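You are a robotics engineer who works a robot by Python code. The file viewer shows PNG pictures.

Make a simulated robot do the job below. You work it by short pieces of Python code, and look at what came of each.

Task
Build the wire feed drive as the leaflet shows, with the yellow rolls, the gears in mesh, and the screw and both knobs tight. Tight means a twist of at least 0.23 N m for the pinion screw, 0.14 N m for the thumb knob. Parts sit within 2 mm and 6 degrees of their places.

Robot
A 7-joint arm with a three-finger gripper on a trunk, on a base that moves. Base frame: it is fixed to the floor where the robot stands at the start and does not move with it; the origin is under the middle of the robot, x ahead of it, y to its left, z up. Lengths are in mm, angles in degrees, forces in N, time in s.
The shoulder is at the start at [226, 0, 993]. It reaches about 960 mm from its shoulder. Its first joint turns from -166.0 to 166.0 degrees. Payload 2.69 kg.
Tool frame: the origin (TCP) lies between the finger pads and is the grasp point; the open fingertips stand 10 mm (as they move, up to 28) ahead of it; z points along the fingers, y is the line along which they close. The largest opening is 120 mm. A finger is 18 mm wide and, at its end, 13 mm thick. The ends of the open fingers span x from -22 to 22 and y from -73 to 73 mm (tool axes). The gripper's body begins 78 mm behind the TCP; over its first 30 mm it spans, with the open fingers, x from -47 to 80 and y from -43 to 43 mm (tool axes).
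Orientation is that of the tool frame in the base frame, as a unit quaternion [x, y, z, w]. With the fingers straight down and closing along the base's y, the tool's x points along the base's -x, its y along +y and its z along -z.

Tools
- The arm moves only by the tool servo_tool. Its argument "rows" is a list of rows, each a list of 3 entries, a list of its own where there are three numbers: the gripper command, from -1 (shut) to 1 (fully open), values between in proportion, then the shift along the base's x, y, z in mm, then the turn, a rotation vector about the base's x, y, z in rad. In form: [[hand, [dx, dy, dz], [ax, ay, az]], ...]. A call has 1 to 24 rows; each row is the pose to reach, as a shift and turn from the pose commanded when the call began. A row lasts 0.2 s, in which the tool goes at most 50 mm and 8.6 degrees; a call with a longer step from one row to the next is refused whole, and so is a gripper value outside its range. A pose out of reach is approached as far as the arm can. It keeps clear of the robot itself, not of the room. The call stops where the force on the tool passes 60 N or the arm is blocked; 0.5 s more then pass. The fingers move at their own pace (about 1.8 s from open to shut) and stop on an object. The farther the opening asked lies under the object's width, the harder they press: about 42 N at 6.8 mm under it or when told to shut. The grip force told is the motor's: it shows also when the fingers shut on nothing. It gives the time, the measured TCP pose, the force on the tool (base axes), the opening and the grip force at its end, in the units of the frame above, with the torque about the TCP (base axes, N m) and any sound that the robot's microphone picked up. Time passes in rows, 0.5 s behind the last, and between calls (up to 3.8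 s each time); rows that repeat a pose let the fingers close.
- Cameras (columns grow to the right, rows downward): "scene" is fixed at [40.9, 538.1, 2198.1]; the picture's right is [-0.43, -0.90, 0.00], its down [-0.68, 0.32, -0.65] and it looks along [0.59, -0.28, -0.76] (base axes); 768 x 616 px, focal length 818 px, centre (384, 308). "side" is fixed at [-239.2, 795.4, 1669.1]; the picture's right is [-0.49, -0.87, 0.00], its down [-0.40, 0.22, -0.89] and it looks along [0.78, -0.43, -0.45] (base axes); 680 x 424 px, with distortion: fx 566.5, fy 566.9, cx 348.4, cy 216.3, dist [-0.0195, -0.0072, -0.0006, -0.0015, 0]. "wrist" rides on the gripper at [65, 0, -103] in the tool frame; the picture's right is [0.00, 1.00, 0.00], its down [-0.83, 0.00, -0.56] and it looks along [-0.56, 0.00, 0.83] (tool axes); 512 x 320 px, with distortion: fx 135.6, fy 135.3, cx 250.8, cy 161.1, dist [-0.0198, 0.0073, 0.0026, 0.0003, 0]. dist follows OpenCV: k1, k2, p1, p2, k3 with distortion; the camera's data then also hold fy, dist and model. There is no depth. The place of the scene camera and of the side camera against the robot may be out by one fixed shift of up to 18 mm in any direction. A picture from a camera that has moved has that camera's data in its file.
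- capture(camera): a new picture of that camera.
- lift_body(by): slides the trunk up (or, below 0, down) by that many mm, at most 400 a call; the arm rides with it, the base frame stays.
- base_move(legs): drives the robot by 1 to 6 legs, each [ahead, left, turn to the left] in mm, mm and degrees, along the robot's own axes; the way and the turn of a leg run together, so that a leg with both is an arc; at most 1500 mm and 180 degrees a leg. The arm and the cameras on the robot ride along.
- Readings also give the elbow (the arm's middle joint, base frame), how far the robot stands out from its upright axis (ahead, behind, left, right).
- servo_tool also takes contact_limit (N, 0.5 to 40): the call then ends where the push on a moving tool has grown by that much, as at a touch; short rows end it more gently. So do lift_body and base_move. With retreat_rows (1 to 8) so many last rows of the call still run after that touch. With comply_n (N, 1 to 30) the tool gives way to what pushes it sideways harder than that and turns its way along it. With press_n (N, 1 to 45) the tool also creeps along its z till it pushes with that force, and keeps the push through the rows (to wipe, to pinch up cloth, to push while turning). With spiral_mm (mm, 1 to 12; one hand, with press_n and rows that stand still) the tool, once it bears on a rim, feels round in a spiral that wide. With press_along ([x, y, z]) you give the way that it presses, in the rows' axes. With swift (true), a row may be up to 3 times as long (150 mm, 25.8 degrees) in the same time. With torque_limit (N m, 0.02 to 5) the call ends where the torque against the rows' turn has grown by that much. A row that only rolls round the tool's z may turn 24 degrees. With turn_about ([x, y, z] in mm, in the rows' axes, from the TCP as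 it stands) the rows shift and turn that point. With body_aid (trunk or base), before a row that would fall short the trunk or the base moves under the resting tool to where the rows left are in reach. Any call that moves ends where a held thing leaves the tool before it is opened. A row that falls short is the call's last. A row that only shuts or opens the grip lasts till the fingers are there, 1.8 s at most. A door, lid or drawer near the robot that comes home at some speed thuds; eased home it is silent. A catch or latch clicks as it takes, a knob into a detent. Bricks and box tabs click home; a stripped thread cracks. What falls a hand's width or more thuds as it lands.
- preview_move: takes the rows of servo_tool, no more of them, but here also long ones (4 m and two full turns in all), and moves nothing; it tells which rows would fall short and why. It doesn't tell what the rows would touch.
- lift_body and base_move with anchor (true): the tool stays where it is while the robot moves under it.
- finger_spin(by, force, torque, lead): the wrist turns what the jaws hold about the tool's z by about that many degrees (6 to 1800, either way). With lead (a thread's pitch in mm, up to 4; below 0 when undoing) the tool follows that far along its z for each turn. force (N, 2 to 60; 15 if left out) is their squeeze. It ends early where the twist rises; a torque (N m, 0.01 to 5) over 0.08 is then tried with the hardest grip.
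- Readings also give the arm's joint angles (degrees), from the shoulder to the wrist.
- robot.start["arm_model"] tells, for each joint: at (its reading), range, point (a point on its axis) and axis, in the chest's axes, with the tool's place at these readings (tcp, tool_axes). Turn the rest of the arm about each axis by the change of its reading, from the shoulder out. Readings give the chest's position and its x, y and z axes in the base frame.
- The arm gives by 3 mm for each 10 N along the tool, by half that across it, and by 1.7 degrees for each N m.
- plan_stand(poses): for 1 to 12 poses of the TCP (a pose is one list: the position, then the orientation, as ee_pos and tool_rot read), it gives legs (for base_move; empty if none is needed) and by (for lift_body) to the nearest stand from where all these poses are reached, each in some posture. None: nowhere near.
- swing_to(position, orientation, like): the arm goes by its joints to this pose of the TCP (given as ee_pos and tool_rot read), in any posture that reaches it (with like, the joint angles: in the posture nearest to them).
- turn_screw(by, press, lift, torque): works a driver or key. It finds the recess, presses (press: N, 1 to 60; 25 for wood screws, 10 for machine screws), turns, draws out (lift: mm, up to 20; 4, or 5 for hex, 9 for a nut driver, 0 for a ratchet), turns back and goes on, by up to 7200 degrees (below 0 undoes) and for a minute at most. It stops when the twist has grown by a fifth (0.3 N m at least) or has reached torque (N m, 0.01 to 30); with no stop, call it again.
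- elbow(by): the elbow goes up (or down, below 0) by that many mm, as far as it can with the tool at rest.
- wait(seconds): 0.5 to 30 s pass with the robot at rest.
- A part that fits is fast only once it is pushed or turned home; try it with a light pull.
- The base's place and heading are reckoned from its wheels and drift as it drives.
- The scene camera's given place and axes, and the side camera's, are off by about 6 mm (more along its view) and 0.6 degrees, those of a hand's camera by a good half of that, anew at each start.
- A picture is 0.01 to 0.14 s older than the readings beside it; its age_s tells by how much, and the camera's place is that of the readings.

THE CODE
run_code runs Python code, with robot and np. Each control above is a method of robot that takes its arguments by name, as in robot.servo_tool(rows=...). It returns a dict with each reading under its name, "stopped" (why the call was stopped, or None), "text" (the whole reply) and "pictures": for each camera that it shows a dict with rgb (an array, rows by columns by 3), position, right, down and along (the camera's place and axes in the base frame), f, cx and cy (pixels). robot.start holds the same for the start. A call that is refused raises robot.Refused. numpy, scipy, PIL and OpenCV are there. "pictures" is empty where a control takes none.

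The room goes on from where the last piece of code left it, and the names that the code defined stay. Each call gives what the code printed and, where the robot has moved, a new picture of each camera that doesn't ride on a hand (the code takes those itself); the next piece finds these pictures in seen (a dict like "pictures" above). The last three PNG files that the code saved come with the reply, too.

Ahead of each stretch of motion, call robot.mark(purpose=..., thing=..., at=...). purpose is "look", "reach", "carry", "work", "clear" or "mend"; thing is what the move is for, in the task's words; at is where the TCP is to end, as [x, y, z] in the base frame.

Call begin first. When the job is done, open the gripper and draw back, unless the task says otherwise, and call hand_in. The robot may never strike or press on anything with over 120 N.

Request:
begin()

```text
The code runs in /workdir/runs/start0.
t: 0.0
ee_pos: [467.5, -357.4, 999.8]
tool_rot: [0.0, 1.0, 0.0, 0.0]
force: [0.3, 0.2, -0.2]
moment: [0.01, 0.0, 0.0]
opening: 120.0
grasp_force: 0.0
joint angles: [112.6, 108.2, -66.6, 105.1, 114.6, -106.4, 0.0]
elbow: [125.2, -324.4, 1118.2]
trunk travel left (down, up): [-570.0, 43.0]
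robot x, y, heading: [1.4, -0.1, -0.0]
stands out: [514.0, 306.0, 306.0, 438.0]
chest position: [125.7, 0.2, 993.8]
chest axes: [[1.0, 0.0, 0.0], [0.0, 1.0, 0.0], [0.0, 0.0, 1.0]]
at 0 s; pictures: scene, side
```

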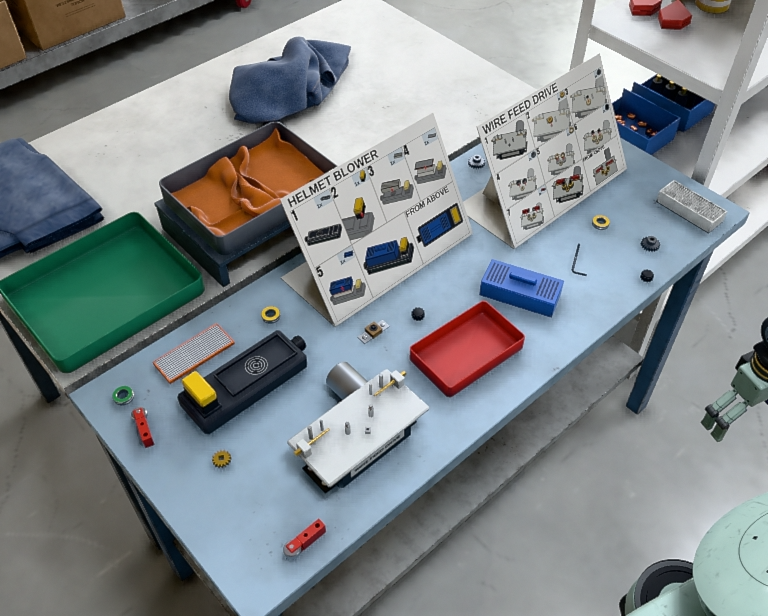

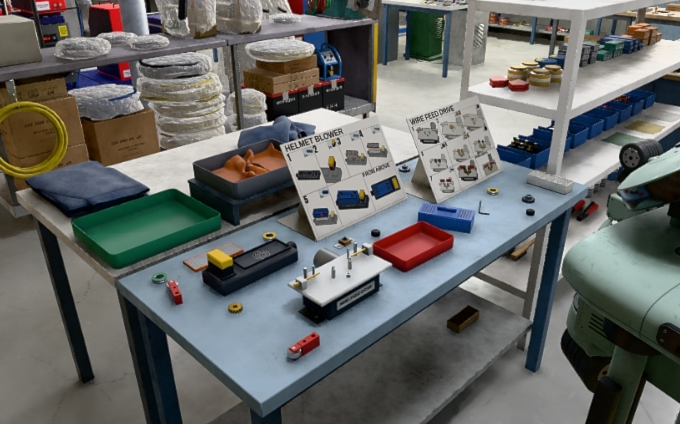

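```python
from PIL import Image
import cv2
print(robot.start.keys())
print(robot.start['text'])
print(robot.start['arm_model'])
P=robot.start['pictures']
for k,v in P.items(): print(k,{a:b for a,b in v.items() if a!='rgb'})
def crop(p,box,s,name):
    rgb=p['rgb'] if isinstance(p,dict) else p
    im=Image.fromarray(np.asarray(rgb).astype(np.uint8)).crop(box)
    im=im.resize((int(im.width*s),int(im.height*s)),Image.LANCZOS); im.save(name)
crop(P['scene'],(460,40,640,250),6,'a.png')
crop(P['scene'],(270,300,450,510),6,'b.png')
w=robot.capture(camera='wrist')
print(w['text'])
print({a:b for a,b in w['pictures']['wrist'].items() if a!='rgb'})
crop(w['pictures']['wrist'],(0,0,512,320),2,'c.png')
```

```text
dict_keys(['stopped', 'text', 't', 'ee_pos', 'tool_rot', 'force', 'moment', 'opening', 'grasp_force', 'joint angles', 'elbow', 'trunk travel left (down, up)', 'robot x, y, heading', 'stands out', 'chest position', 'chest axes', 'pictures', 'arm_model'])
t: 0.0
ee_pos: [467.5, -357.4, 999.8]
tool_rot: [0.0, 1.0, 0.0, 0.0]
force: [0.3, 0.2, -0.2]
moment: [0.01, 0.0, 0.0]
opening: 120.0
grasp_force: 0.0
joint angles: [112.6, 108.2, -66.6, 105.1, 114.6, -106.4, 0.0]
elbow: [125.2, -324.4, 1118.2]
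trunk travel left (down, up): [-570.0, 43.0]
robot x, y, heading: [1.4, -0.1, -0.0]
stands out: [514.0, 306.0, 306.0, 438.0]
chest position: [125.7, 0.2, 993.8]
chest axes: [[1.0, 0.0, 0.0], [0.0, 1.0, 0.0], [0.0, 0.0, 1.0]]
{'at': [112.58, 108.2, -66.6, 105.09, 114.63, -106.42, -0.04], 'range': [[-164.0, 164.0], [-66.0, 124.0], [-147.0, 147.0], [2.0, 147.0], [-164.0, 164.0], [-115.0, 115.0], [-172.0, 172.0]], 'point': [[100.0, 0.0, 100.0], [100.0, 0.0, 0.0], [60.6, -94.7, 33.7], [0.3, -324.2, 125.8], [106.6, -356.4, 172.5], [341.4, -356.7, 241.7], [341.4, -356.7, 171.7]], 'axis': [[0.0, 0.0, -1.0], [-0.9234, 0.3839, 0.0], [-0.3647, -0.8772, 0.3124], [-0.2567, 0.4172, 0.8718], [0.9591, -0.0012, 0.2829], [-0.0013, -1.0, 0.0001], [0.0002, -0.0001, -1.0]], 'slides': [False, False, False, False, False, False, False], 'tcp': [341.4, -356.7, 6.3], 'tool_axes': [[-1.0, 0.0007, -0.0002], [0.0007, 1.0, -0.0001], [0.0002, -0.0001, -1.0]]}
scene {'position': array([  40.9,  538.1, 2198.1]), 'right': array([-0.4279, -0.9038,  0.    ]), 'down': array([-0.6843,  0.324 , -0.6532]), 'along': array([ 0.5904, -0.2795, -0.7572]), 'f': 818.0, 'cx': 384.0, 'cy': 308.0, 'age_s': 0.074}
wrist {'position': array([ 402.1, -356.7, 1103.1]), 'right': array([-3.6e-03,  1.0e+00,  9.0e-04]), 'down': array([0.8323, 0.0025, 0.5543]), 'along': array([ 0.5543,  0.0028, -0.8323]), 'f': 135.6, 'cx': 250.8, 'cy': 161.1, 'fy': 135.3, 'dist': array([-0.0198,  0.0073,  0.0026,  0.0003,  0.    ]), 'model': 'radial', 'age_s': 0.037}
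side {'position': array([-239.2,  795.4, 1669.1]), 'right': array([-0.4877, -0.873 ,  0.    ]), 'down': array([-0.3954,  0.2209, -0.8916]), 'along': array([ 0.7783, -0.4348, -0.4529]), 'f': 566.5, 'cx': 348.4, 'cy': 216.3, 'fy': 566.9, 'dist': array([-0.0195, -0.0072, -0.0006, -0.0015,  0.    ]), 'model': 'radial', 'age_s': 0.09}
taken
{'position': array([ 402.1, -356.7, 1103.1]), 'right': array([-3.6e-03,  1.0e+00,  9.0e-04]), 'down': array([0.8323, 0.0025, 0.5543]), 'along': array([ 0.5543,  0.0028, -0.8323]), 'f': 135.6, 'cx': 250.8, 'cy': 161.1, 'fy': 135.3, 'dist': array([-0.0198,  0.0073,  0.0026,  0.0003,  0.    ]), 'model': 'radial', 'age_s': 0.037}
at 0 s; pictures: a.png, b.png, c.png
```

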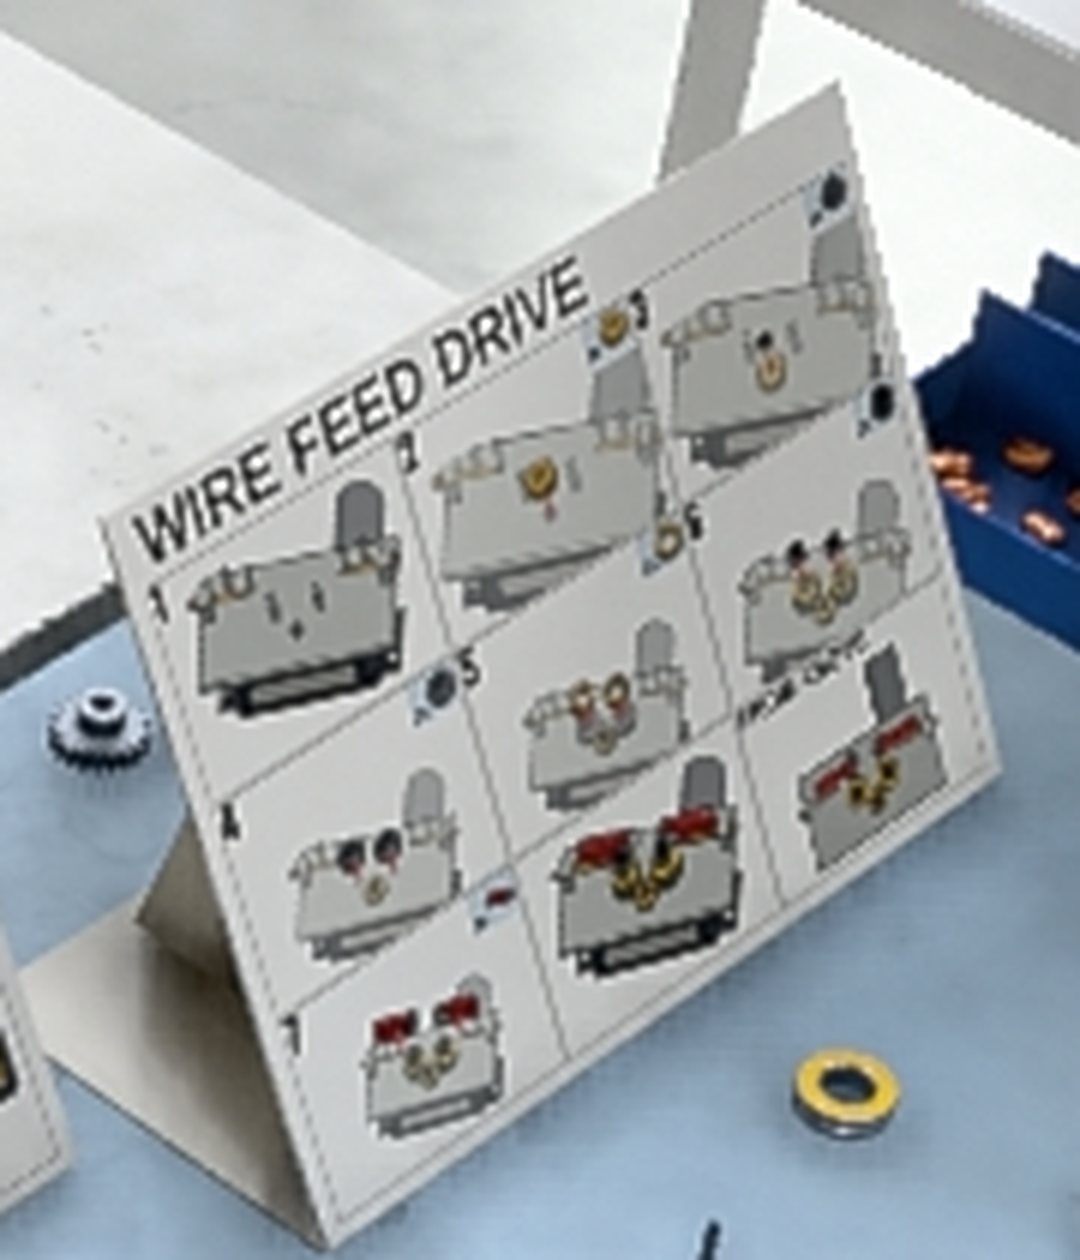

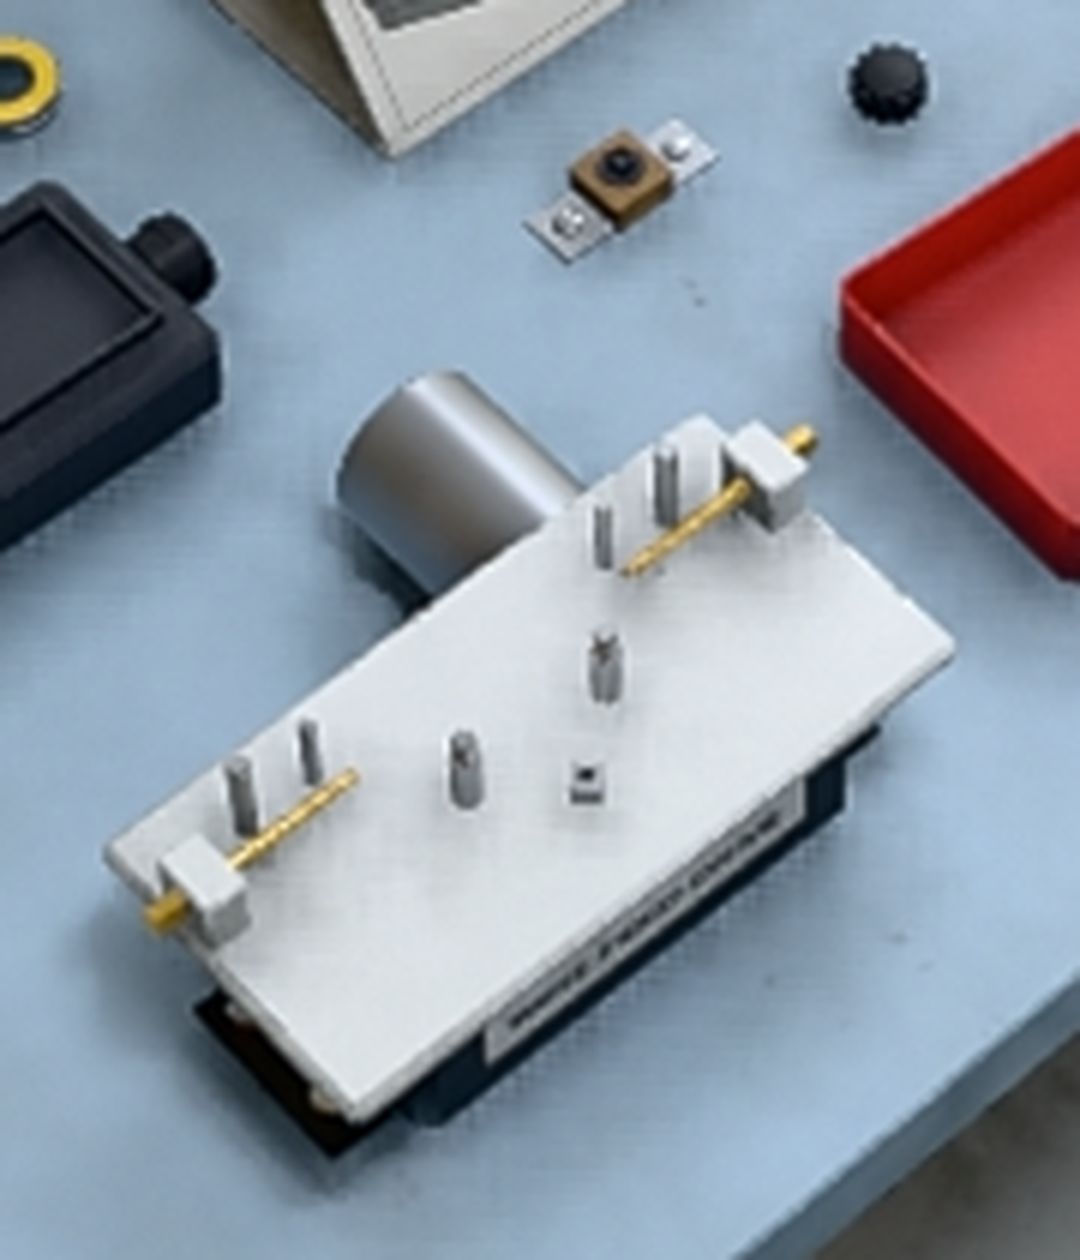

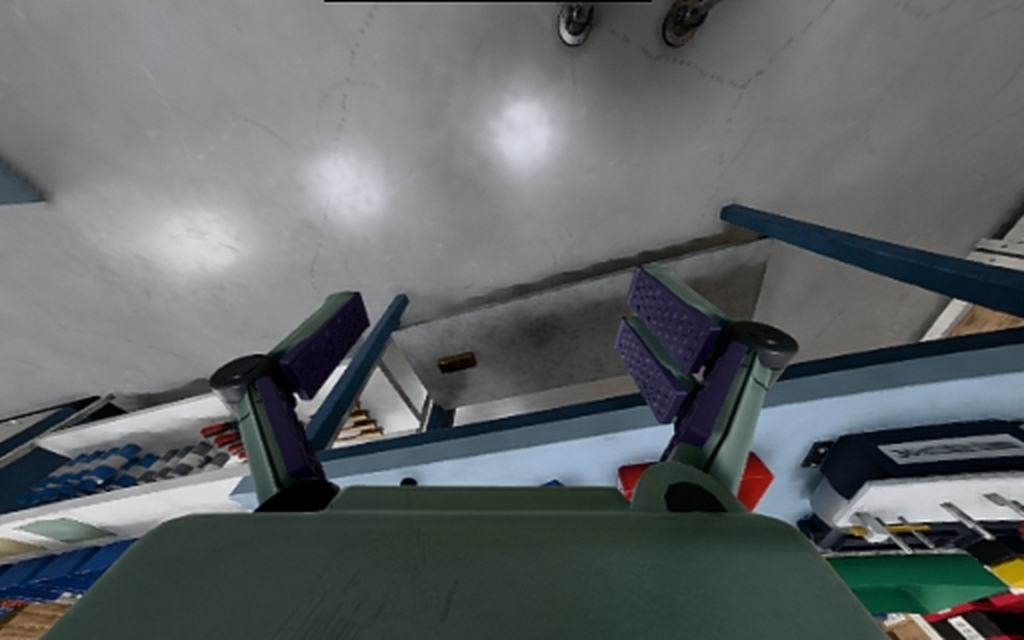

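```python
def avg(cam,n=8):
    ims=[];
    for i in range(n):
        p=robot.capture(camera=cam)['pictures'][cam]; ims.append(p['rgb'].astype(np.float32))
    q=dict(p); q['rgb']=np.mean(ims,0); q['sd']=np.std(ims,0).mean(); return q
S0=avg('scene'); D0=avg('side')
print(S0['sd'],D0['sd'])
crop(S0,(90,280,330,580),4,'a.png')
crop(S0,(540,170,750,320),6,'b.png')
crop(D0,(270,220,410,370),8,'c.png')
```

```text
0.7001369 0.6887148
at 0 s; pictures: a.png, b.png, c.png
```

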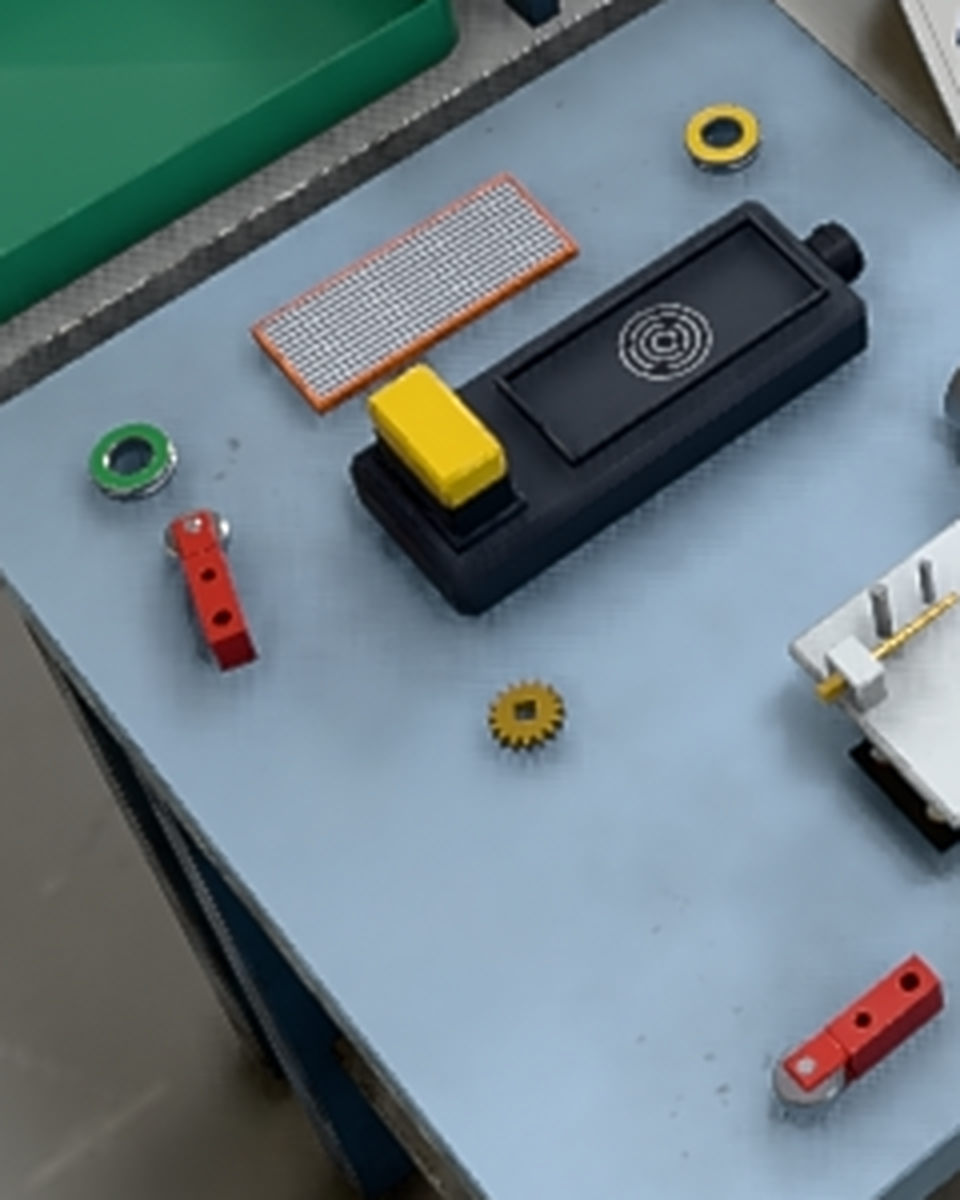

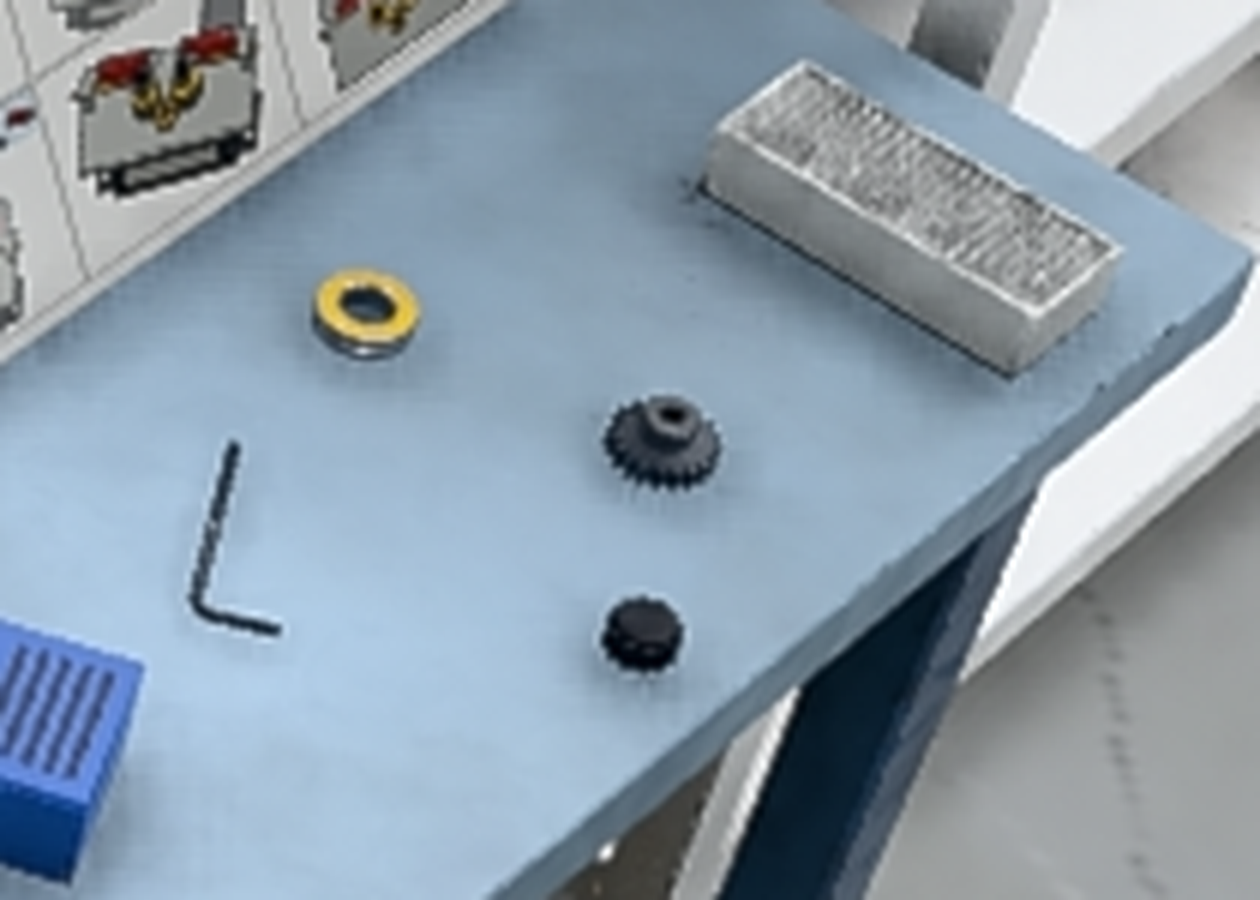

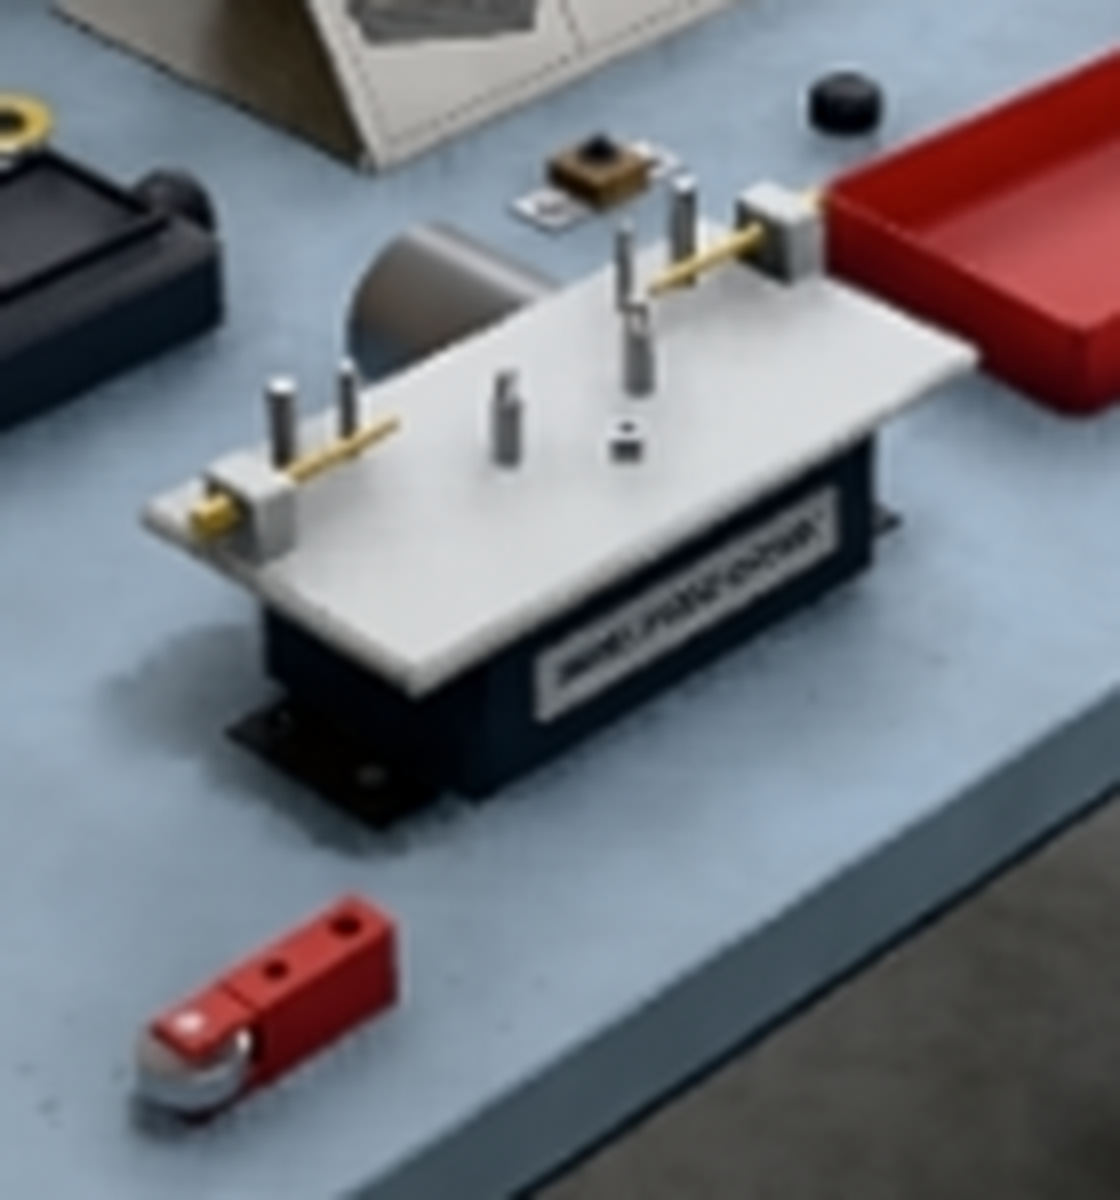

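```python
from scipy.spatial.transform import Rotation as Rot
from scipy.optimize import least_squares
np.set_printoptions(precision=2,suppress=True,linewidth=160)
def KD(p):
    K=np.array([[p['f'],0,p['cx']],[0,p.get('fy',p['f']),p['cy']],[0,0,1.]])
    d=np.array(p.get('dist',np.zeros(5)),float); return K,d
def Rc(p):
    R=np.array([p['right'],p['down'],p['along']],float)
    u,s,vt=np.linalg.svd(R); return u@vt
def proj(p,X):
    X=np.asarray(X,float); sh=X.shape[:-1]; K,d=KD(p)
    c=(X.reshape(-1,3)-p['position'])@Rc(p).T
    x=c[:,0]/c[:,2]; y=c[:,1]/c[:,2]; r2=x*x+y*y
    k=1+d[0]*r2+d[1]*r2**2+d[4]*r2**3
    xd=x*k+2*d[2]*x*y+d[3]*(r2+2*x*x); yd=y*k+d[2]*(r2+2*y*y)+2*d[3]*x*y
    return np.stack([K[0,0]*xd+K[0,2],K[1,1]*yd+K[1,2]],-1).reshape(sh+(2,))
def ray(p,uv):
    K,d=KD(p)
    n=cv2.undistortPointsIter(np.array([[uv]],float),K,d,None,None,(3,50,1e-9))[0,0] if hasattr(cv2,'undistortPointsIter') else cv2.undistortPoints(np.array([[uv]],float),K,d)[0,0]
    v=Rc(p).T@np.array([n[0],n[1],1]); return v/np.linalg.norm(v)
def onz(p,uv,z):
    r=ray(p,uv); return p['position']+r*(z-p['position'][2])/r[2]
def tri(obs):
    A=np.zeros((3,3));b=np.zeros(3)
    for p,uv in obs:
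        r=ray(p,uv);M=np.eye(3)-np.outer(r,r);A+=M;b+=M@p['position']
    X=np.linalg.solve(A,b); return X,[ (proj(p,X)-uv).round(1).tolist() for p,uv in obs]
sc=lambda x,y:np.array([270+x/6,300+y/6]); sd=lambda x,y:np.array([270+x/8,220+y/8])
pairs={'plateFL':(sc(355,1108),sd(415,675)),'plateFR':(sc(955,645),sd(978,352)),'plateBL':(sc(103,853),sd(143,513)),
'shaft':(sc(588,773),sd(627,427)),'postL':(sc(463,738),sd(508,372)),'postR':(sc(604,632),sd(638,303)),
'pinL1':(sc(237,762),sd(282,384)),'pinL2':(sc(307,722),sd(347,362)),'pinR2':(sc(602,508),sd(625,230)),'pinR1':(sc(666,447),sd(683,181)),
'leafcorner':(sc(391,156),sd(372,172)),'holderL':(sc(568,262),sd(552,230)),'screw':(sc(621,158),sd(600,141)),'foot':(sc(335,1158),sd(382,828)),'footB':(sc(192,1008),sd(227,735)),'knob':(sc(889,75),sd(846,92)),
'armhole':(np.array([90+910/4,280+981/4]),sd(346,923))}
for k,(a,b) in pairs.items(): print(k,*tri([(S0,a),(D0,b)]))
src=np.float32([[460+98/6,40+518/6],[460+838/6,40+80/6],[460+1002/6,40+770/6],[460+330/6,40+1248/6]])-.5
H=cv2.getPerspectiveTransform(src,np.float32([[0,0],[1400,0],[1400,1100],[0,1100]]))
Image.fromarray(np.clip(cv2.warpPerspective(S0['rgb'],H,(1400,1100),flags=cv2.INTER_LANCZOS4),0,255).astype(np.uint8)).save('a.png')
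crop(D0,(385,90,585,240),7,'b.png')
```

```text
plateFL [724.92 324.2  896.89] [[-1.3, -0.2], [1.0, 0.1]]
plateFR [792.75  88.27 898.25] [[-0.5, -0.1], [0.4, 0.0]]
plateBL [836.7  360.39 899.25] [[-1.1, -0.1], [0.8, 0.1]]
shaft [793.27 216.58 909.46] [[-1.0, -0.2], [0.7, 0.1]]
postL [807.13 251.07 932.44] [[-0.7, -0.1], [0.5, 0.1]]
postR [824.23 195.99 931.77] [[-0.7, -0.1], [0.5, 0.1]]
pinL1 [824.95 317.95 938.76] [[-1.1, -0.2], [0.8, 0.1]]
pinL2 [831.23 292.99 935.53] [[-1.2, -0.2], [0.9, 0.1]]
pinR2 [867.69 176.55 930.64] [[-0.6, -0.1], [0.4, 0.1]]
pinR1 [876.06 150.23 937.4 ] [[-0.6, -0.1], [0.4, 0.1]]
leafcorner [1111.18  150.24  824.74] [[-0.5, -0.1], [0.4, 0.1]]
holderL [1038.18  112.59  825.87] [[-0.4, -0.1], [0.3, 0.0]]
screw [1058.94   81.42  844.96] [[-0.2, -0.0], [0.1, 0.0]]
foot [748.77 324.81 826.29] [[-1.2, -0.2], [1.0, 0.1]]
footB [818.06 344.54 822.89] [[-0.9, -0.1], [0.7, 0.1]]
knob [1057.86  -25.81  837.95] [[-0.1, -0.0], [0.1, 0.0]]
armhole [683.57 367.11 852.81] [[-1.6, -0.2], [1.3, 0.2]]
at 0 s; pictures: a.png, b.png
```

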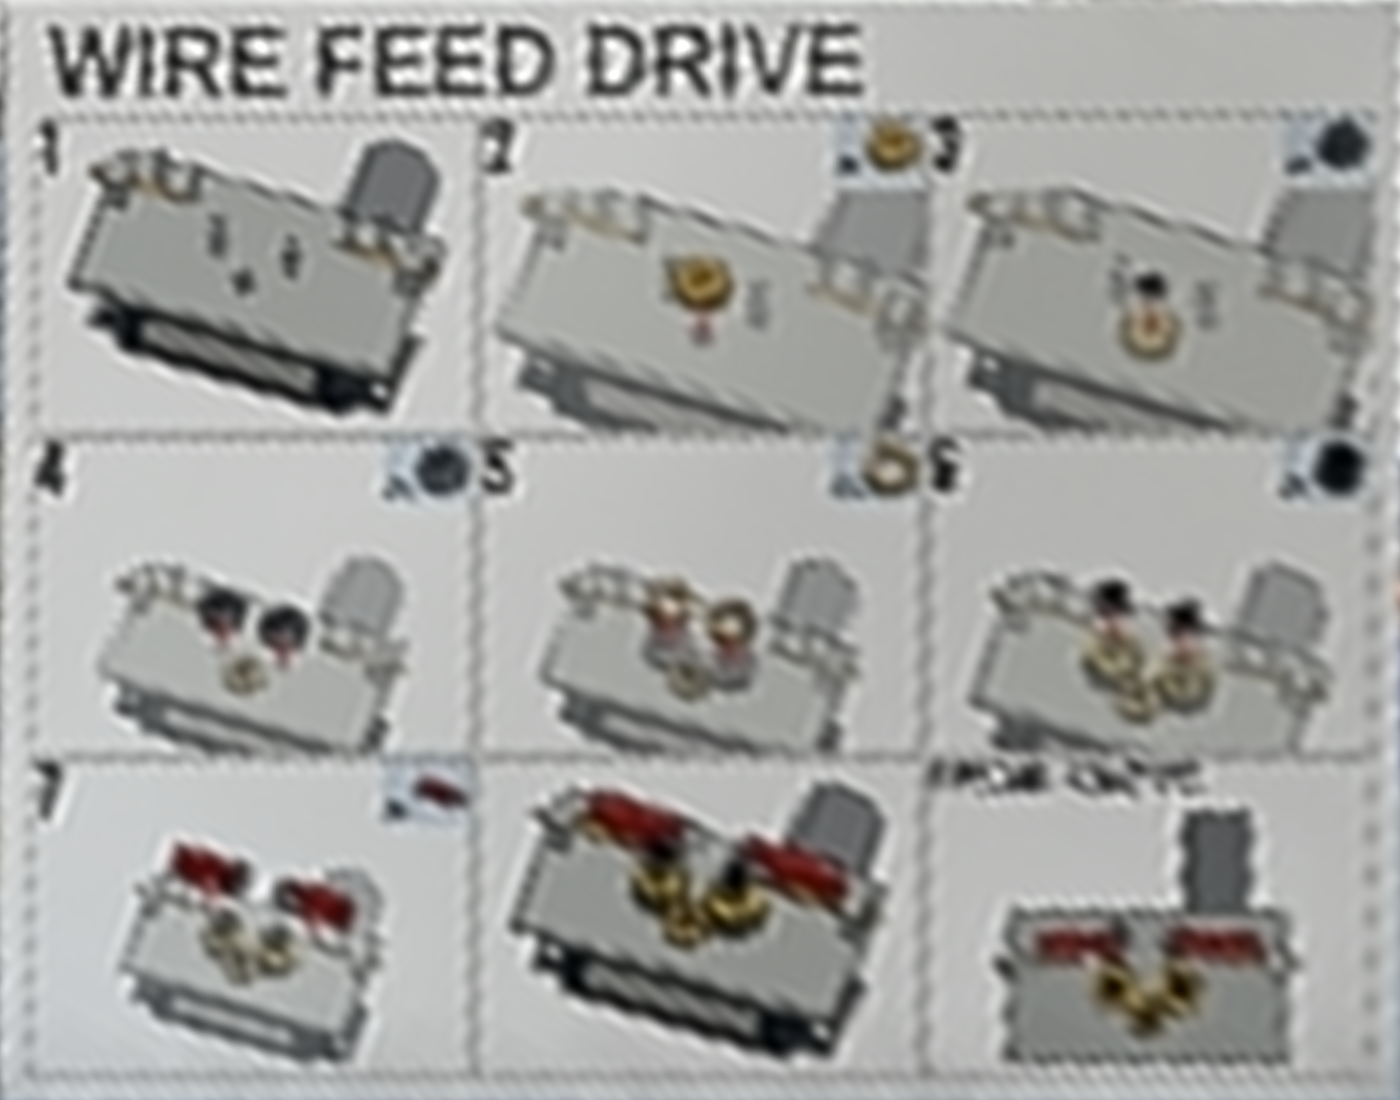

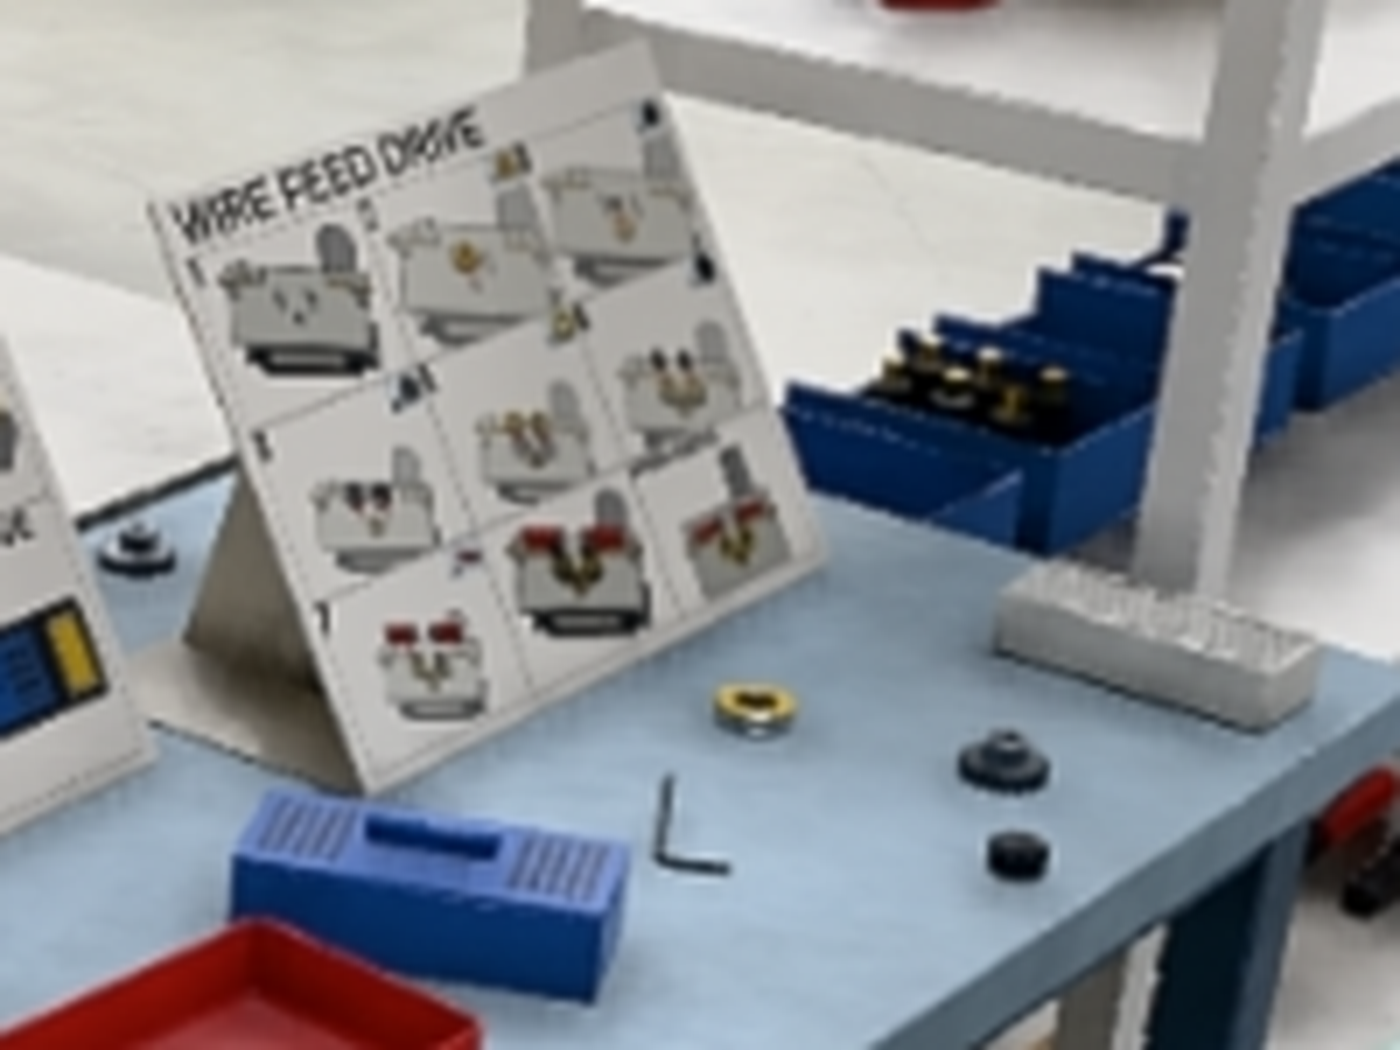

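```python
from PIL import ImageDraw
def ortho(p,c,half,z,res,ang=0,grid=None):
    # top view: up = +x (turned by ang), left = +y
    hx,hy=(half,half) if np.isscalar(half) else half
    n=int(2*hx/res);m=int(2*hy/res)
    a=hx-(np.arange(n)+.5)*res; b=hy-(np.arange(m)+.5)*res
    A,B=np.meshgrid(a,b,indexing='ij'); ca,sa=np.cos(np.radians(ang)),np.sin(np.radians(ang))
    X=np.stack([c[0]+A*ca-B*sa,c[1]+A*sa+B*ca,np.full_like(A,z)],-1)
    uv=proj(p,X).astype(np.float32)
    im=cv2.remap(np.asarray(p['rgb'],np.float32),uv[...,0],uv[...,1],cv2.INTER_CUBIC)
    im=Image.fromarray(np.clip(im,0,255).astype(np.uint8))
    if grid:
        d=ImageDraw.Draw(im,'RGBA')
        o=c if ang==0 else (0,0)
        for x in np.arange(np.ceil((o[0]-hx)/grid)*grid,o[0]+hx,grid):
            v=(o[0]+hx-x)/res; d.line([(0,v),(m,v)],fill=(255,0,255,70)); d.text((2,v),'%g'%x,fill=(255,0,0,255))
        for y in np.arange(np.ceil((o[1]-hy)/grid)*grid,o[1]+hy,grid):
            u=(o[1]+hy-y)/res; d.line([(u,0),(u,n)],fill=(255,0,255,70)); d.text((u+2,2),'%g'%y,fill=(255,0,0,255))
    return im
ortho(S0,(1000,-100),(650,850),825,1.1,grid=100).save('a.png')
s7=lambda x,y:np.array([385+x/7,90+y/7])
for k,(a,b) in {'gear2':((460+100/6,40+703/6),s7(138,530)),'gear1':((540+672/6,170+414/6),s7(1008,738)),'leafTL':((460+98/6,40+518/6),s7(147,197)),'leafTR':((460+838/6,40+80/6),s7(645,40)),'leafBR':((460+1002/6,40+770/6),s7(830,567)),'leafBL':((460+330/6,40+1248/6),s7(365,797)),
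 'keyend':((540+234/6,170+442/6),s7(670,773)),'keybend':((540+197/6,170+608/6),s7(660,858)),'keyshort':((540+281/6,170+631/6),s7(731,870)),'knob2':((540+645/6,170+622/6),s7(1018,845)),'roll2':((540+367/6,170+303/6),s7(757,700)),
 'l1TL':((279,197),(279,145)),'l1TR':((433,113),(377,116)),'l1BR':((471,236),(407,199))}.items(): print(k,*tri([(S0,np.array(a,float)),(D0,np.array(b,float))]))
for k,(uv,z) in {'pinion':((221.5,458),833),'roll1':((270.5,313),837),'c1':((69,394),825),'c2':((749,213),825),'edge':((275,613),825)}.items(): print(k,onz(S0,uv,z))
crop(S0,(600,300,768,616),4,'b.png')
crop(D0,(440,100,680,424),4,'c.png')
```

```text
gear2 [1465.53 -407.21  838.43] [[1.1, 0.2], [-0.8, -0.1]]
gear1 [1023.26 -632.22  837.64] [[1.2, 0.3], [-0.8, -0.1]]
leafTL [1286.45 -277.89 1098.54] [[0.8, 0.2], [-0.5, -0.1]]
leafTR [1420.62 -703.23 1089.48] [[1.6, 0.3], [-1.0, -0.1]]
leafBR [1286.35 -762.05  809.37] [[1.3, 0.3], [-0.9, -0.1]]
leafBL [1150.7  -331.77  821.66] [[0.2, 0.0], [-0.2, -0.0]]
keyend [1094.28 -476.01  824.96] [[0.9, 0.2], [-0.6, -0.1]]
keybend [1027.33 -413.14  822.08] [[0.6, 0.1], [-0.4, -0.0]]
keyshort [1004.79 -437.45  819.63] [[0.8, 0.2], [-0.5, -0.1]]
knob2 [ 940.4  -557.38  831.8 ] [[1.0, 0.2], [-0.7, -0.1]]
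roll2 [1134.66 -568.01  828.76] [[1.2, 0.3], [-0.8, -0.1]]
l1TL [1260.13  195.09 1093.71] [[0.2, 0.0], [-0.1, -0.0]]
l1TR [1381.24 -221.12 1089.27] [[1.0, 0.2], [-0.7, -0.1]]
l1BR [1225.11 -255.03  827.42] [[0.8, 0.2], [-0.5, -0.1]]
pinion [896.91 474.99 833.  ]
roll1 [1195.33  266.08  837.  ]
c1 [1176.88  708.7   825.  ]
c2 [1006.13 -913.83  825.  ]
edge [579.11 485.6  825.  ]
at 0 s; pictures: a.png, b.png, c.png
```

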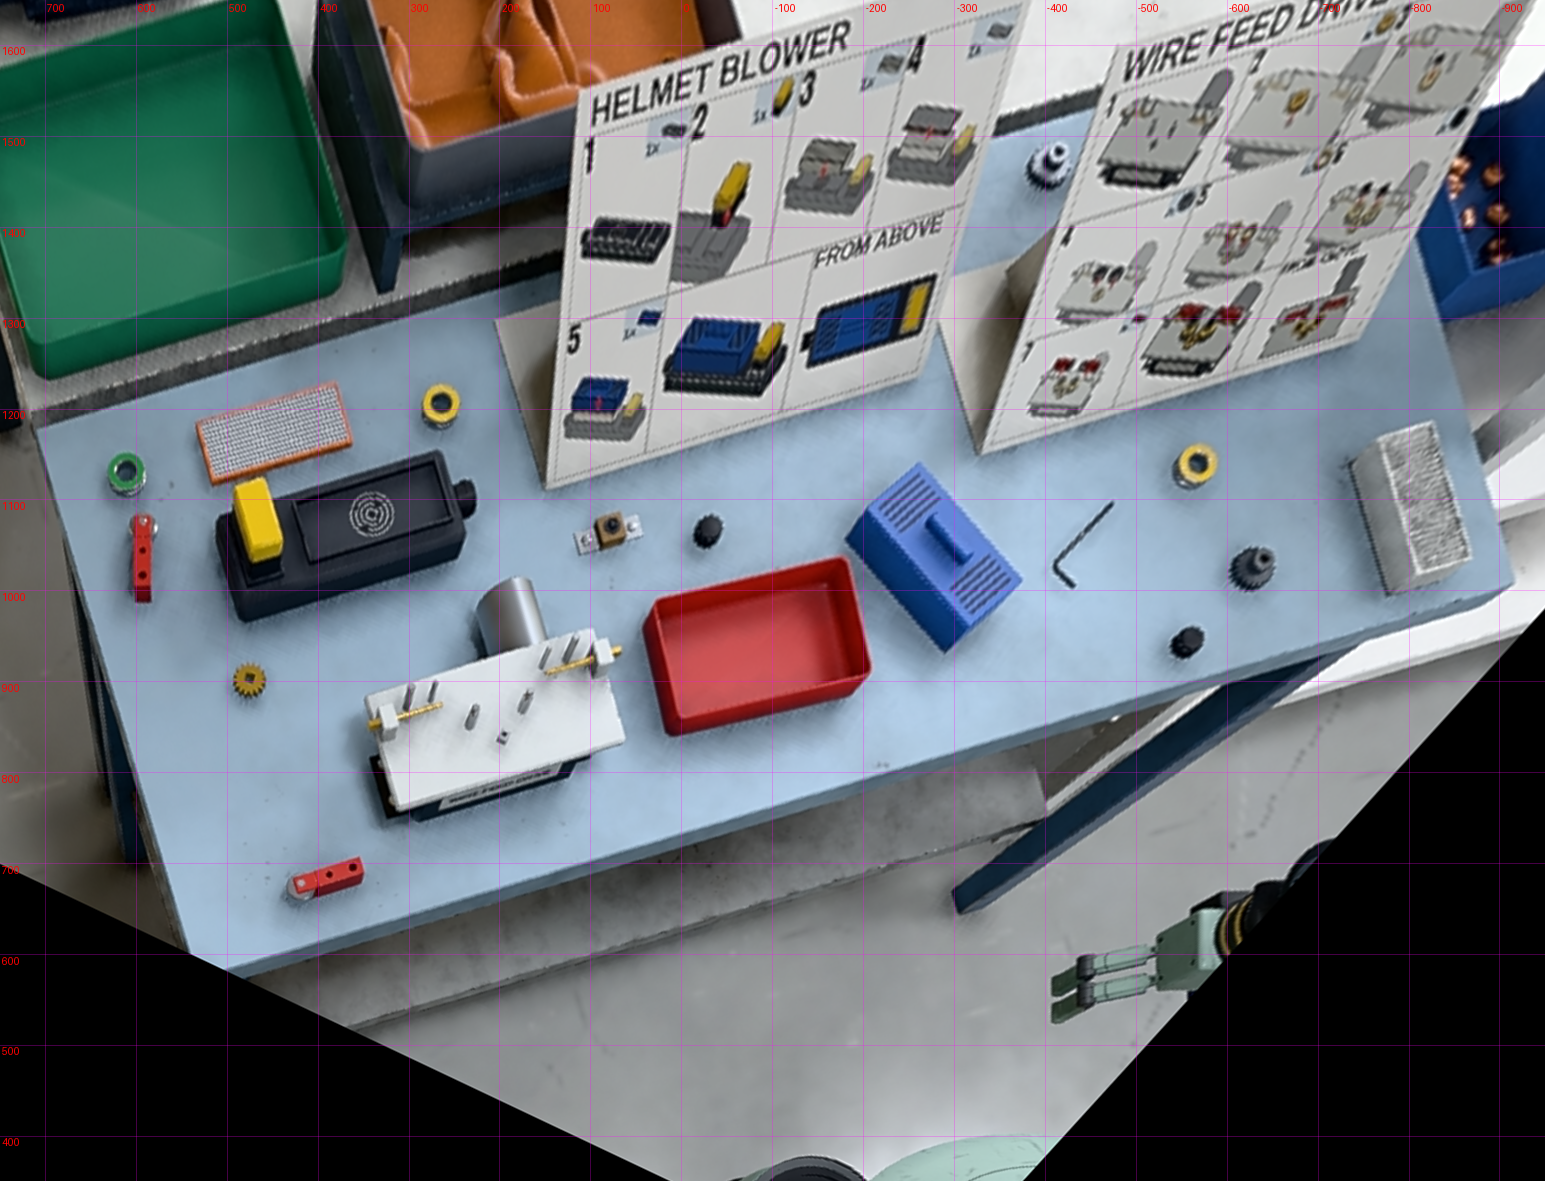

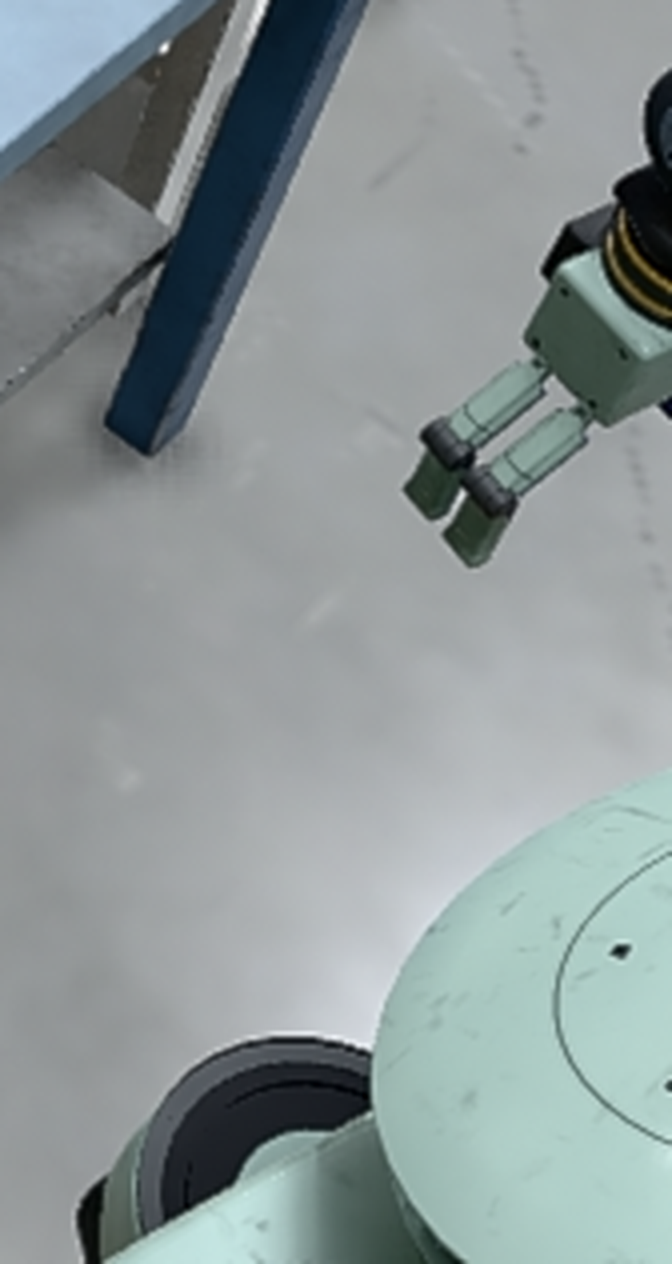

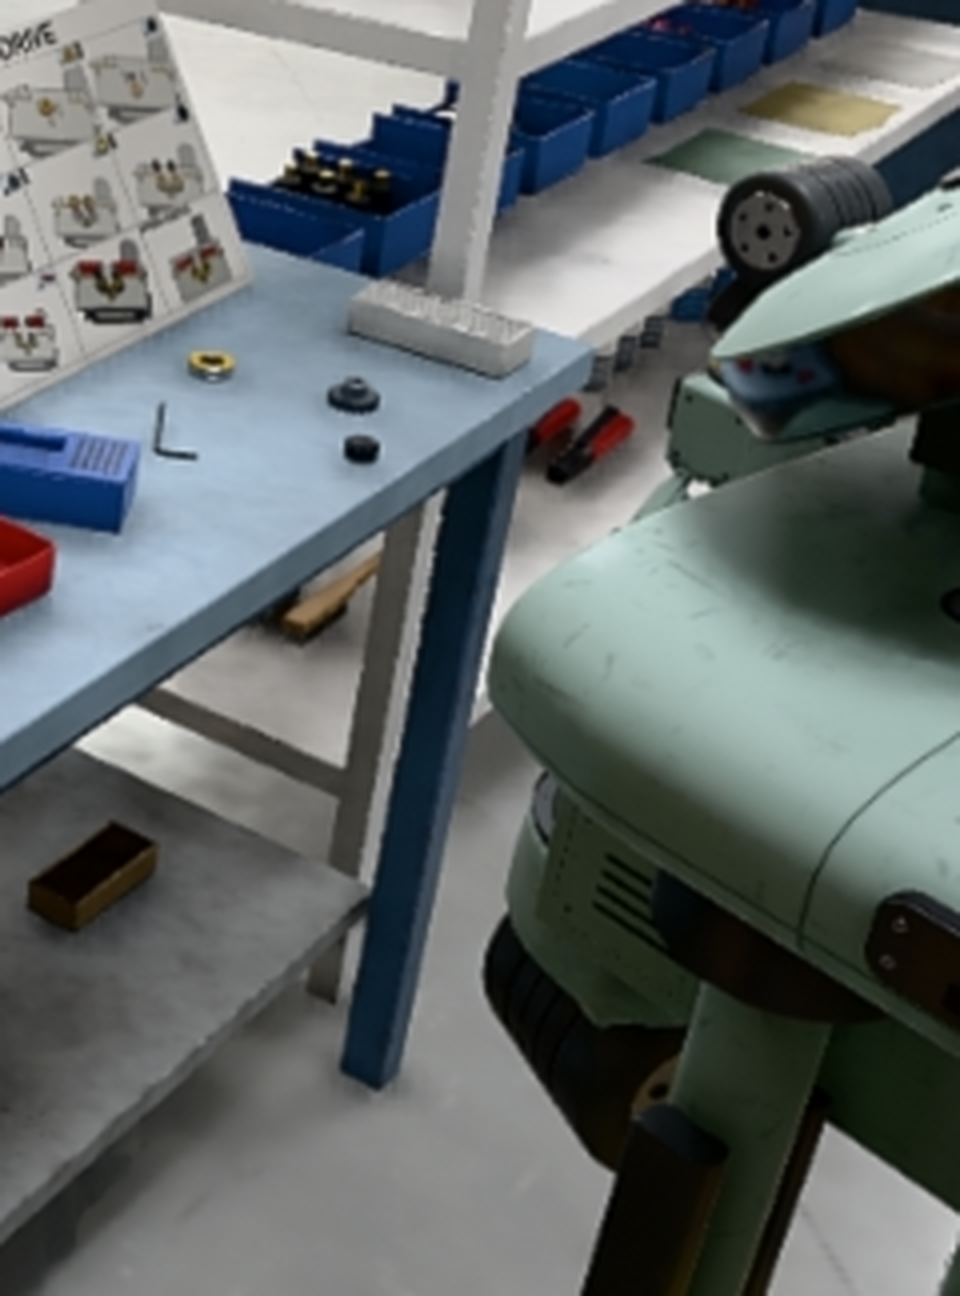

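```python
def mark_img(p,box,s,pts,name,col=(255,0,255),lines=None):
    rgb=p['rgb']
    im=Image.fromarray(np.clip(np.asarray(rgb),0,255).astype(np.uint8)).crop(box)
    im=im.resize((int(im.width*s),int(im.height*s)),Image.BICUBIC); d=ImageDraw.Draw(im)
    f=lambda uv:((uv[0]+.5-box[0])*s,(uv[1]+.5-box[1])*s)
    for uv in pts:
        x,y=f(uv); d.line([(x-4,y),(x+4,y)],fill=col); d.line([(x,y-4),(x,y+4)],fill=col)
    for L in lines or []: d.line([f(u) for u in L],fill=col)
    if name: im.save(name)
    return im
tips=[[467.5+dx,-357.4+73,989.8] for dx in(-22,-4,4,22)]
mark_img(S0,(680,340,768,460),9,proj(S0,tips),'a.png')
W0=avg('wrist',4)
TH=16.96; U=np.array([np.cos(np.radians(TH)),np.sin(np.radians(TH)),0]); V=np.array([-U[1],U[0],0]); Z=np.array([0,0,1.])
L=[proj(W0,np.linspace([579,485.6,825],[1006,-913.8,825],50))]
pts=[tri([(S0,a),(D0,b)])[0] for k,(a,b) in pairs.items()]
mark_img(W0,(0,100,512,320),3,proj(W0,pts),'b.png',lines=L)
print(onz(S0,(600+150/4,300+457/4),0)@np.array([U,V]).T, tri([(S0,np.array((600+150/4,300+457/4))),(D0,np.array((440+380/4,100+1090/4)))]))
X=tri([(S0,np.array((600+170/4,300+228/4))),(D0,np.array((440+368/4,100+888/4)))]);print(X,X[0]@np.array([U,V]).T)
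crop(S0,(205,443,240,478),24,'c.png')
```

```text
[  723.12 -1070.37] (array([1044.42, -876.25,  -98.81]), [[1.2, 0.3], [-0.9, -0.2]])
(array([1109.85, -875.66,  138.47]), [[1.0, 0.3], [-0.8, -0.1]]) [  806.14 -1161.32]
at 0 s; pictures: a.png, b.png, c.png
```

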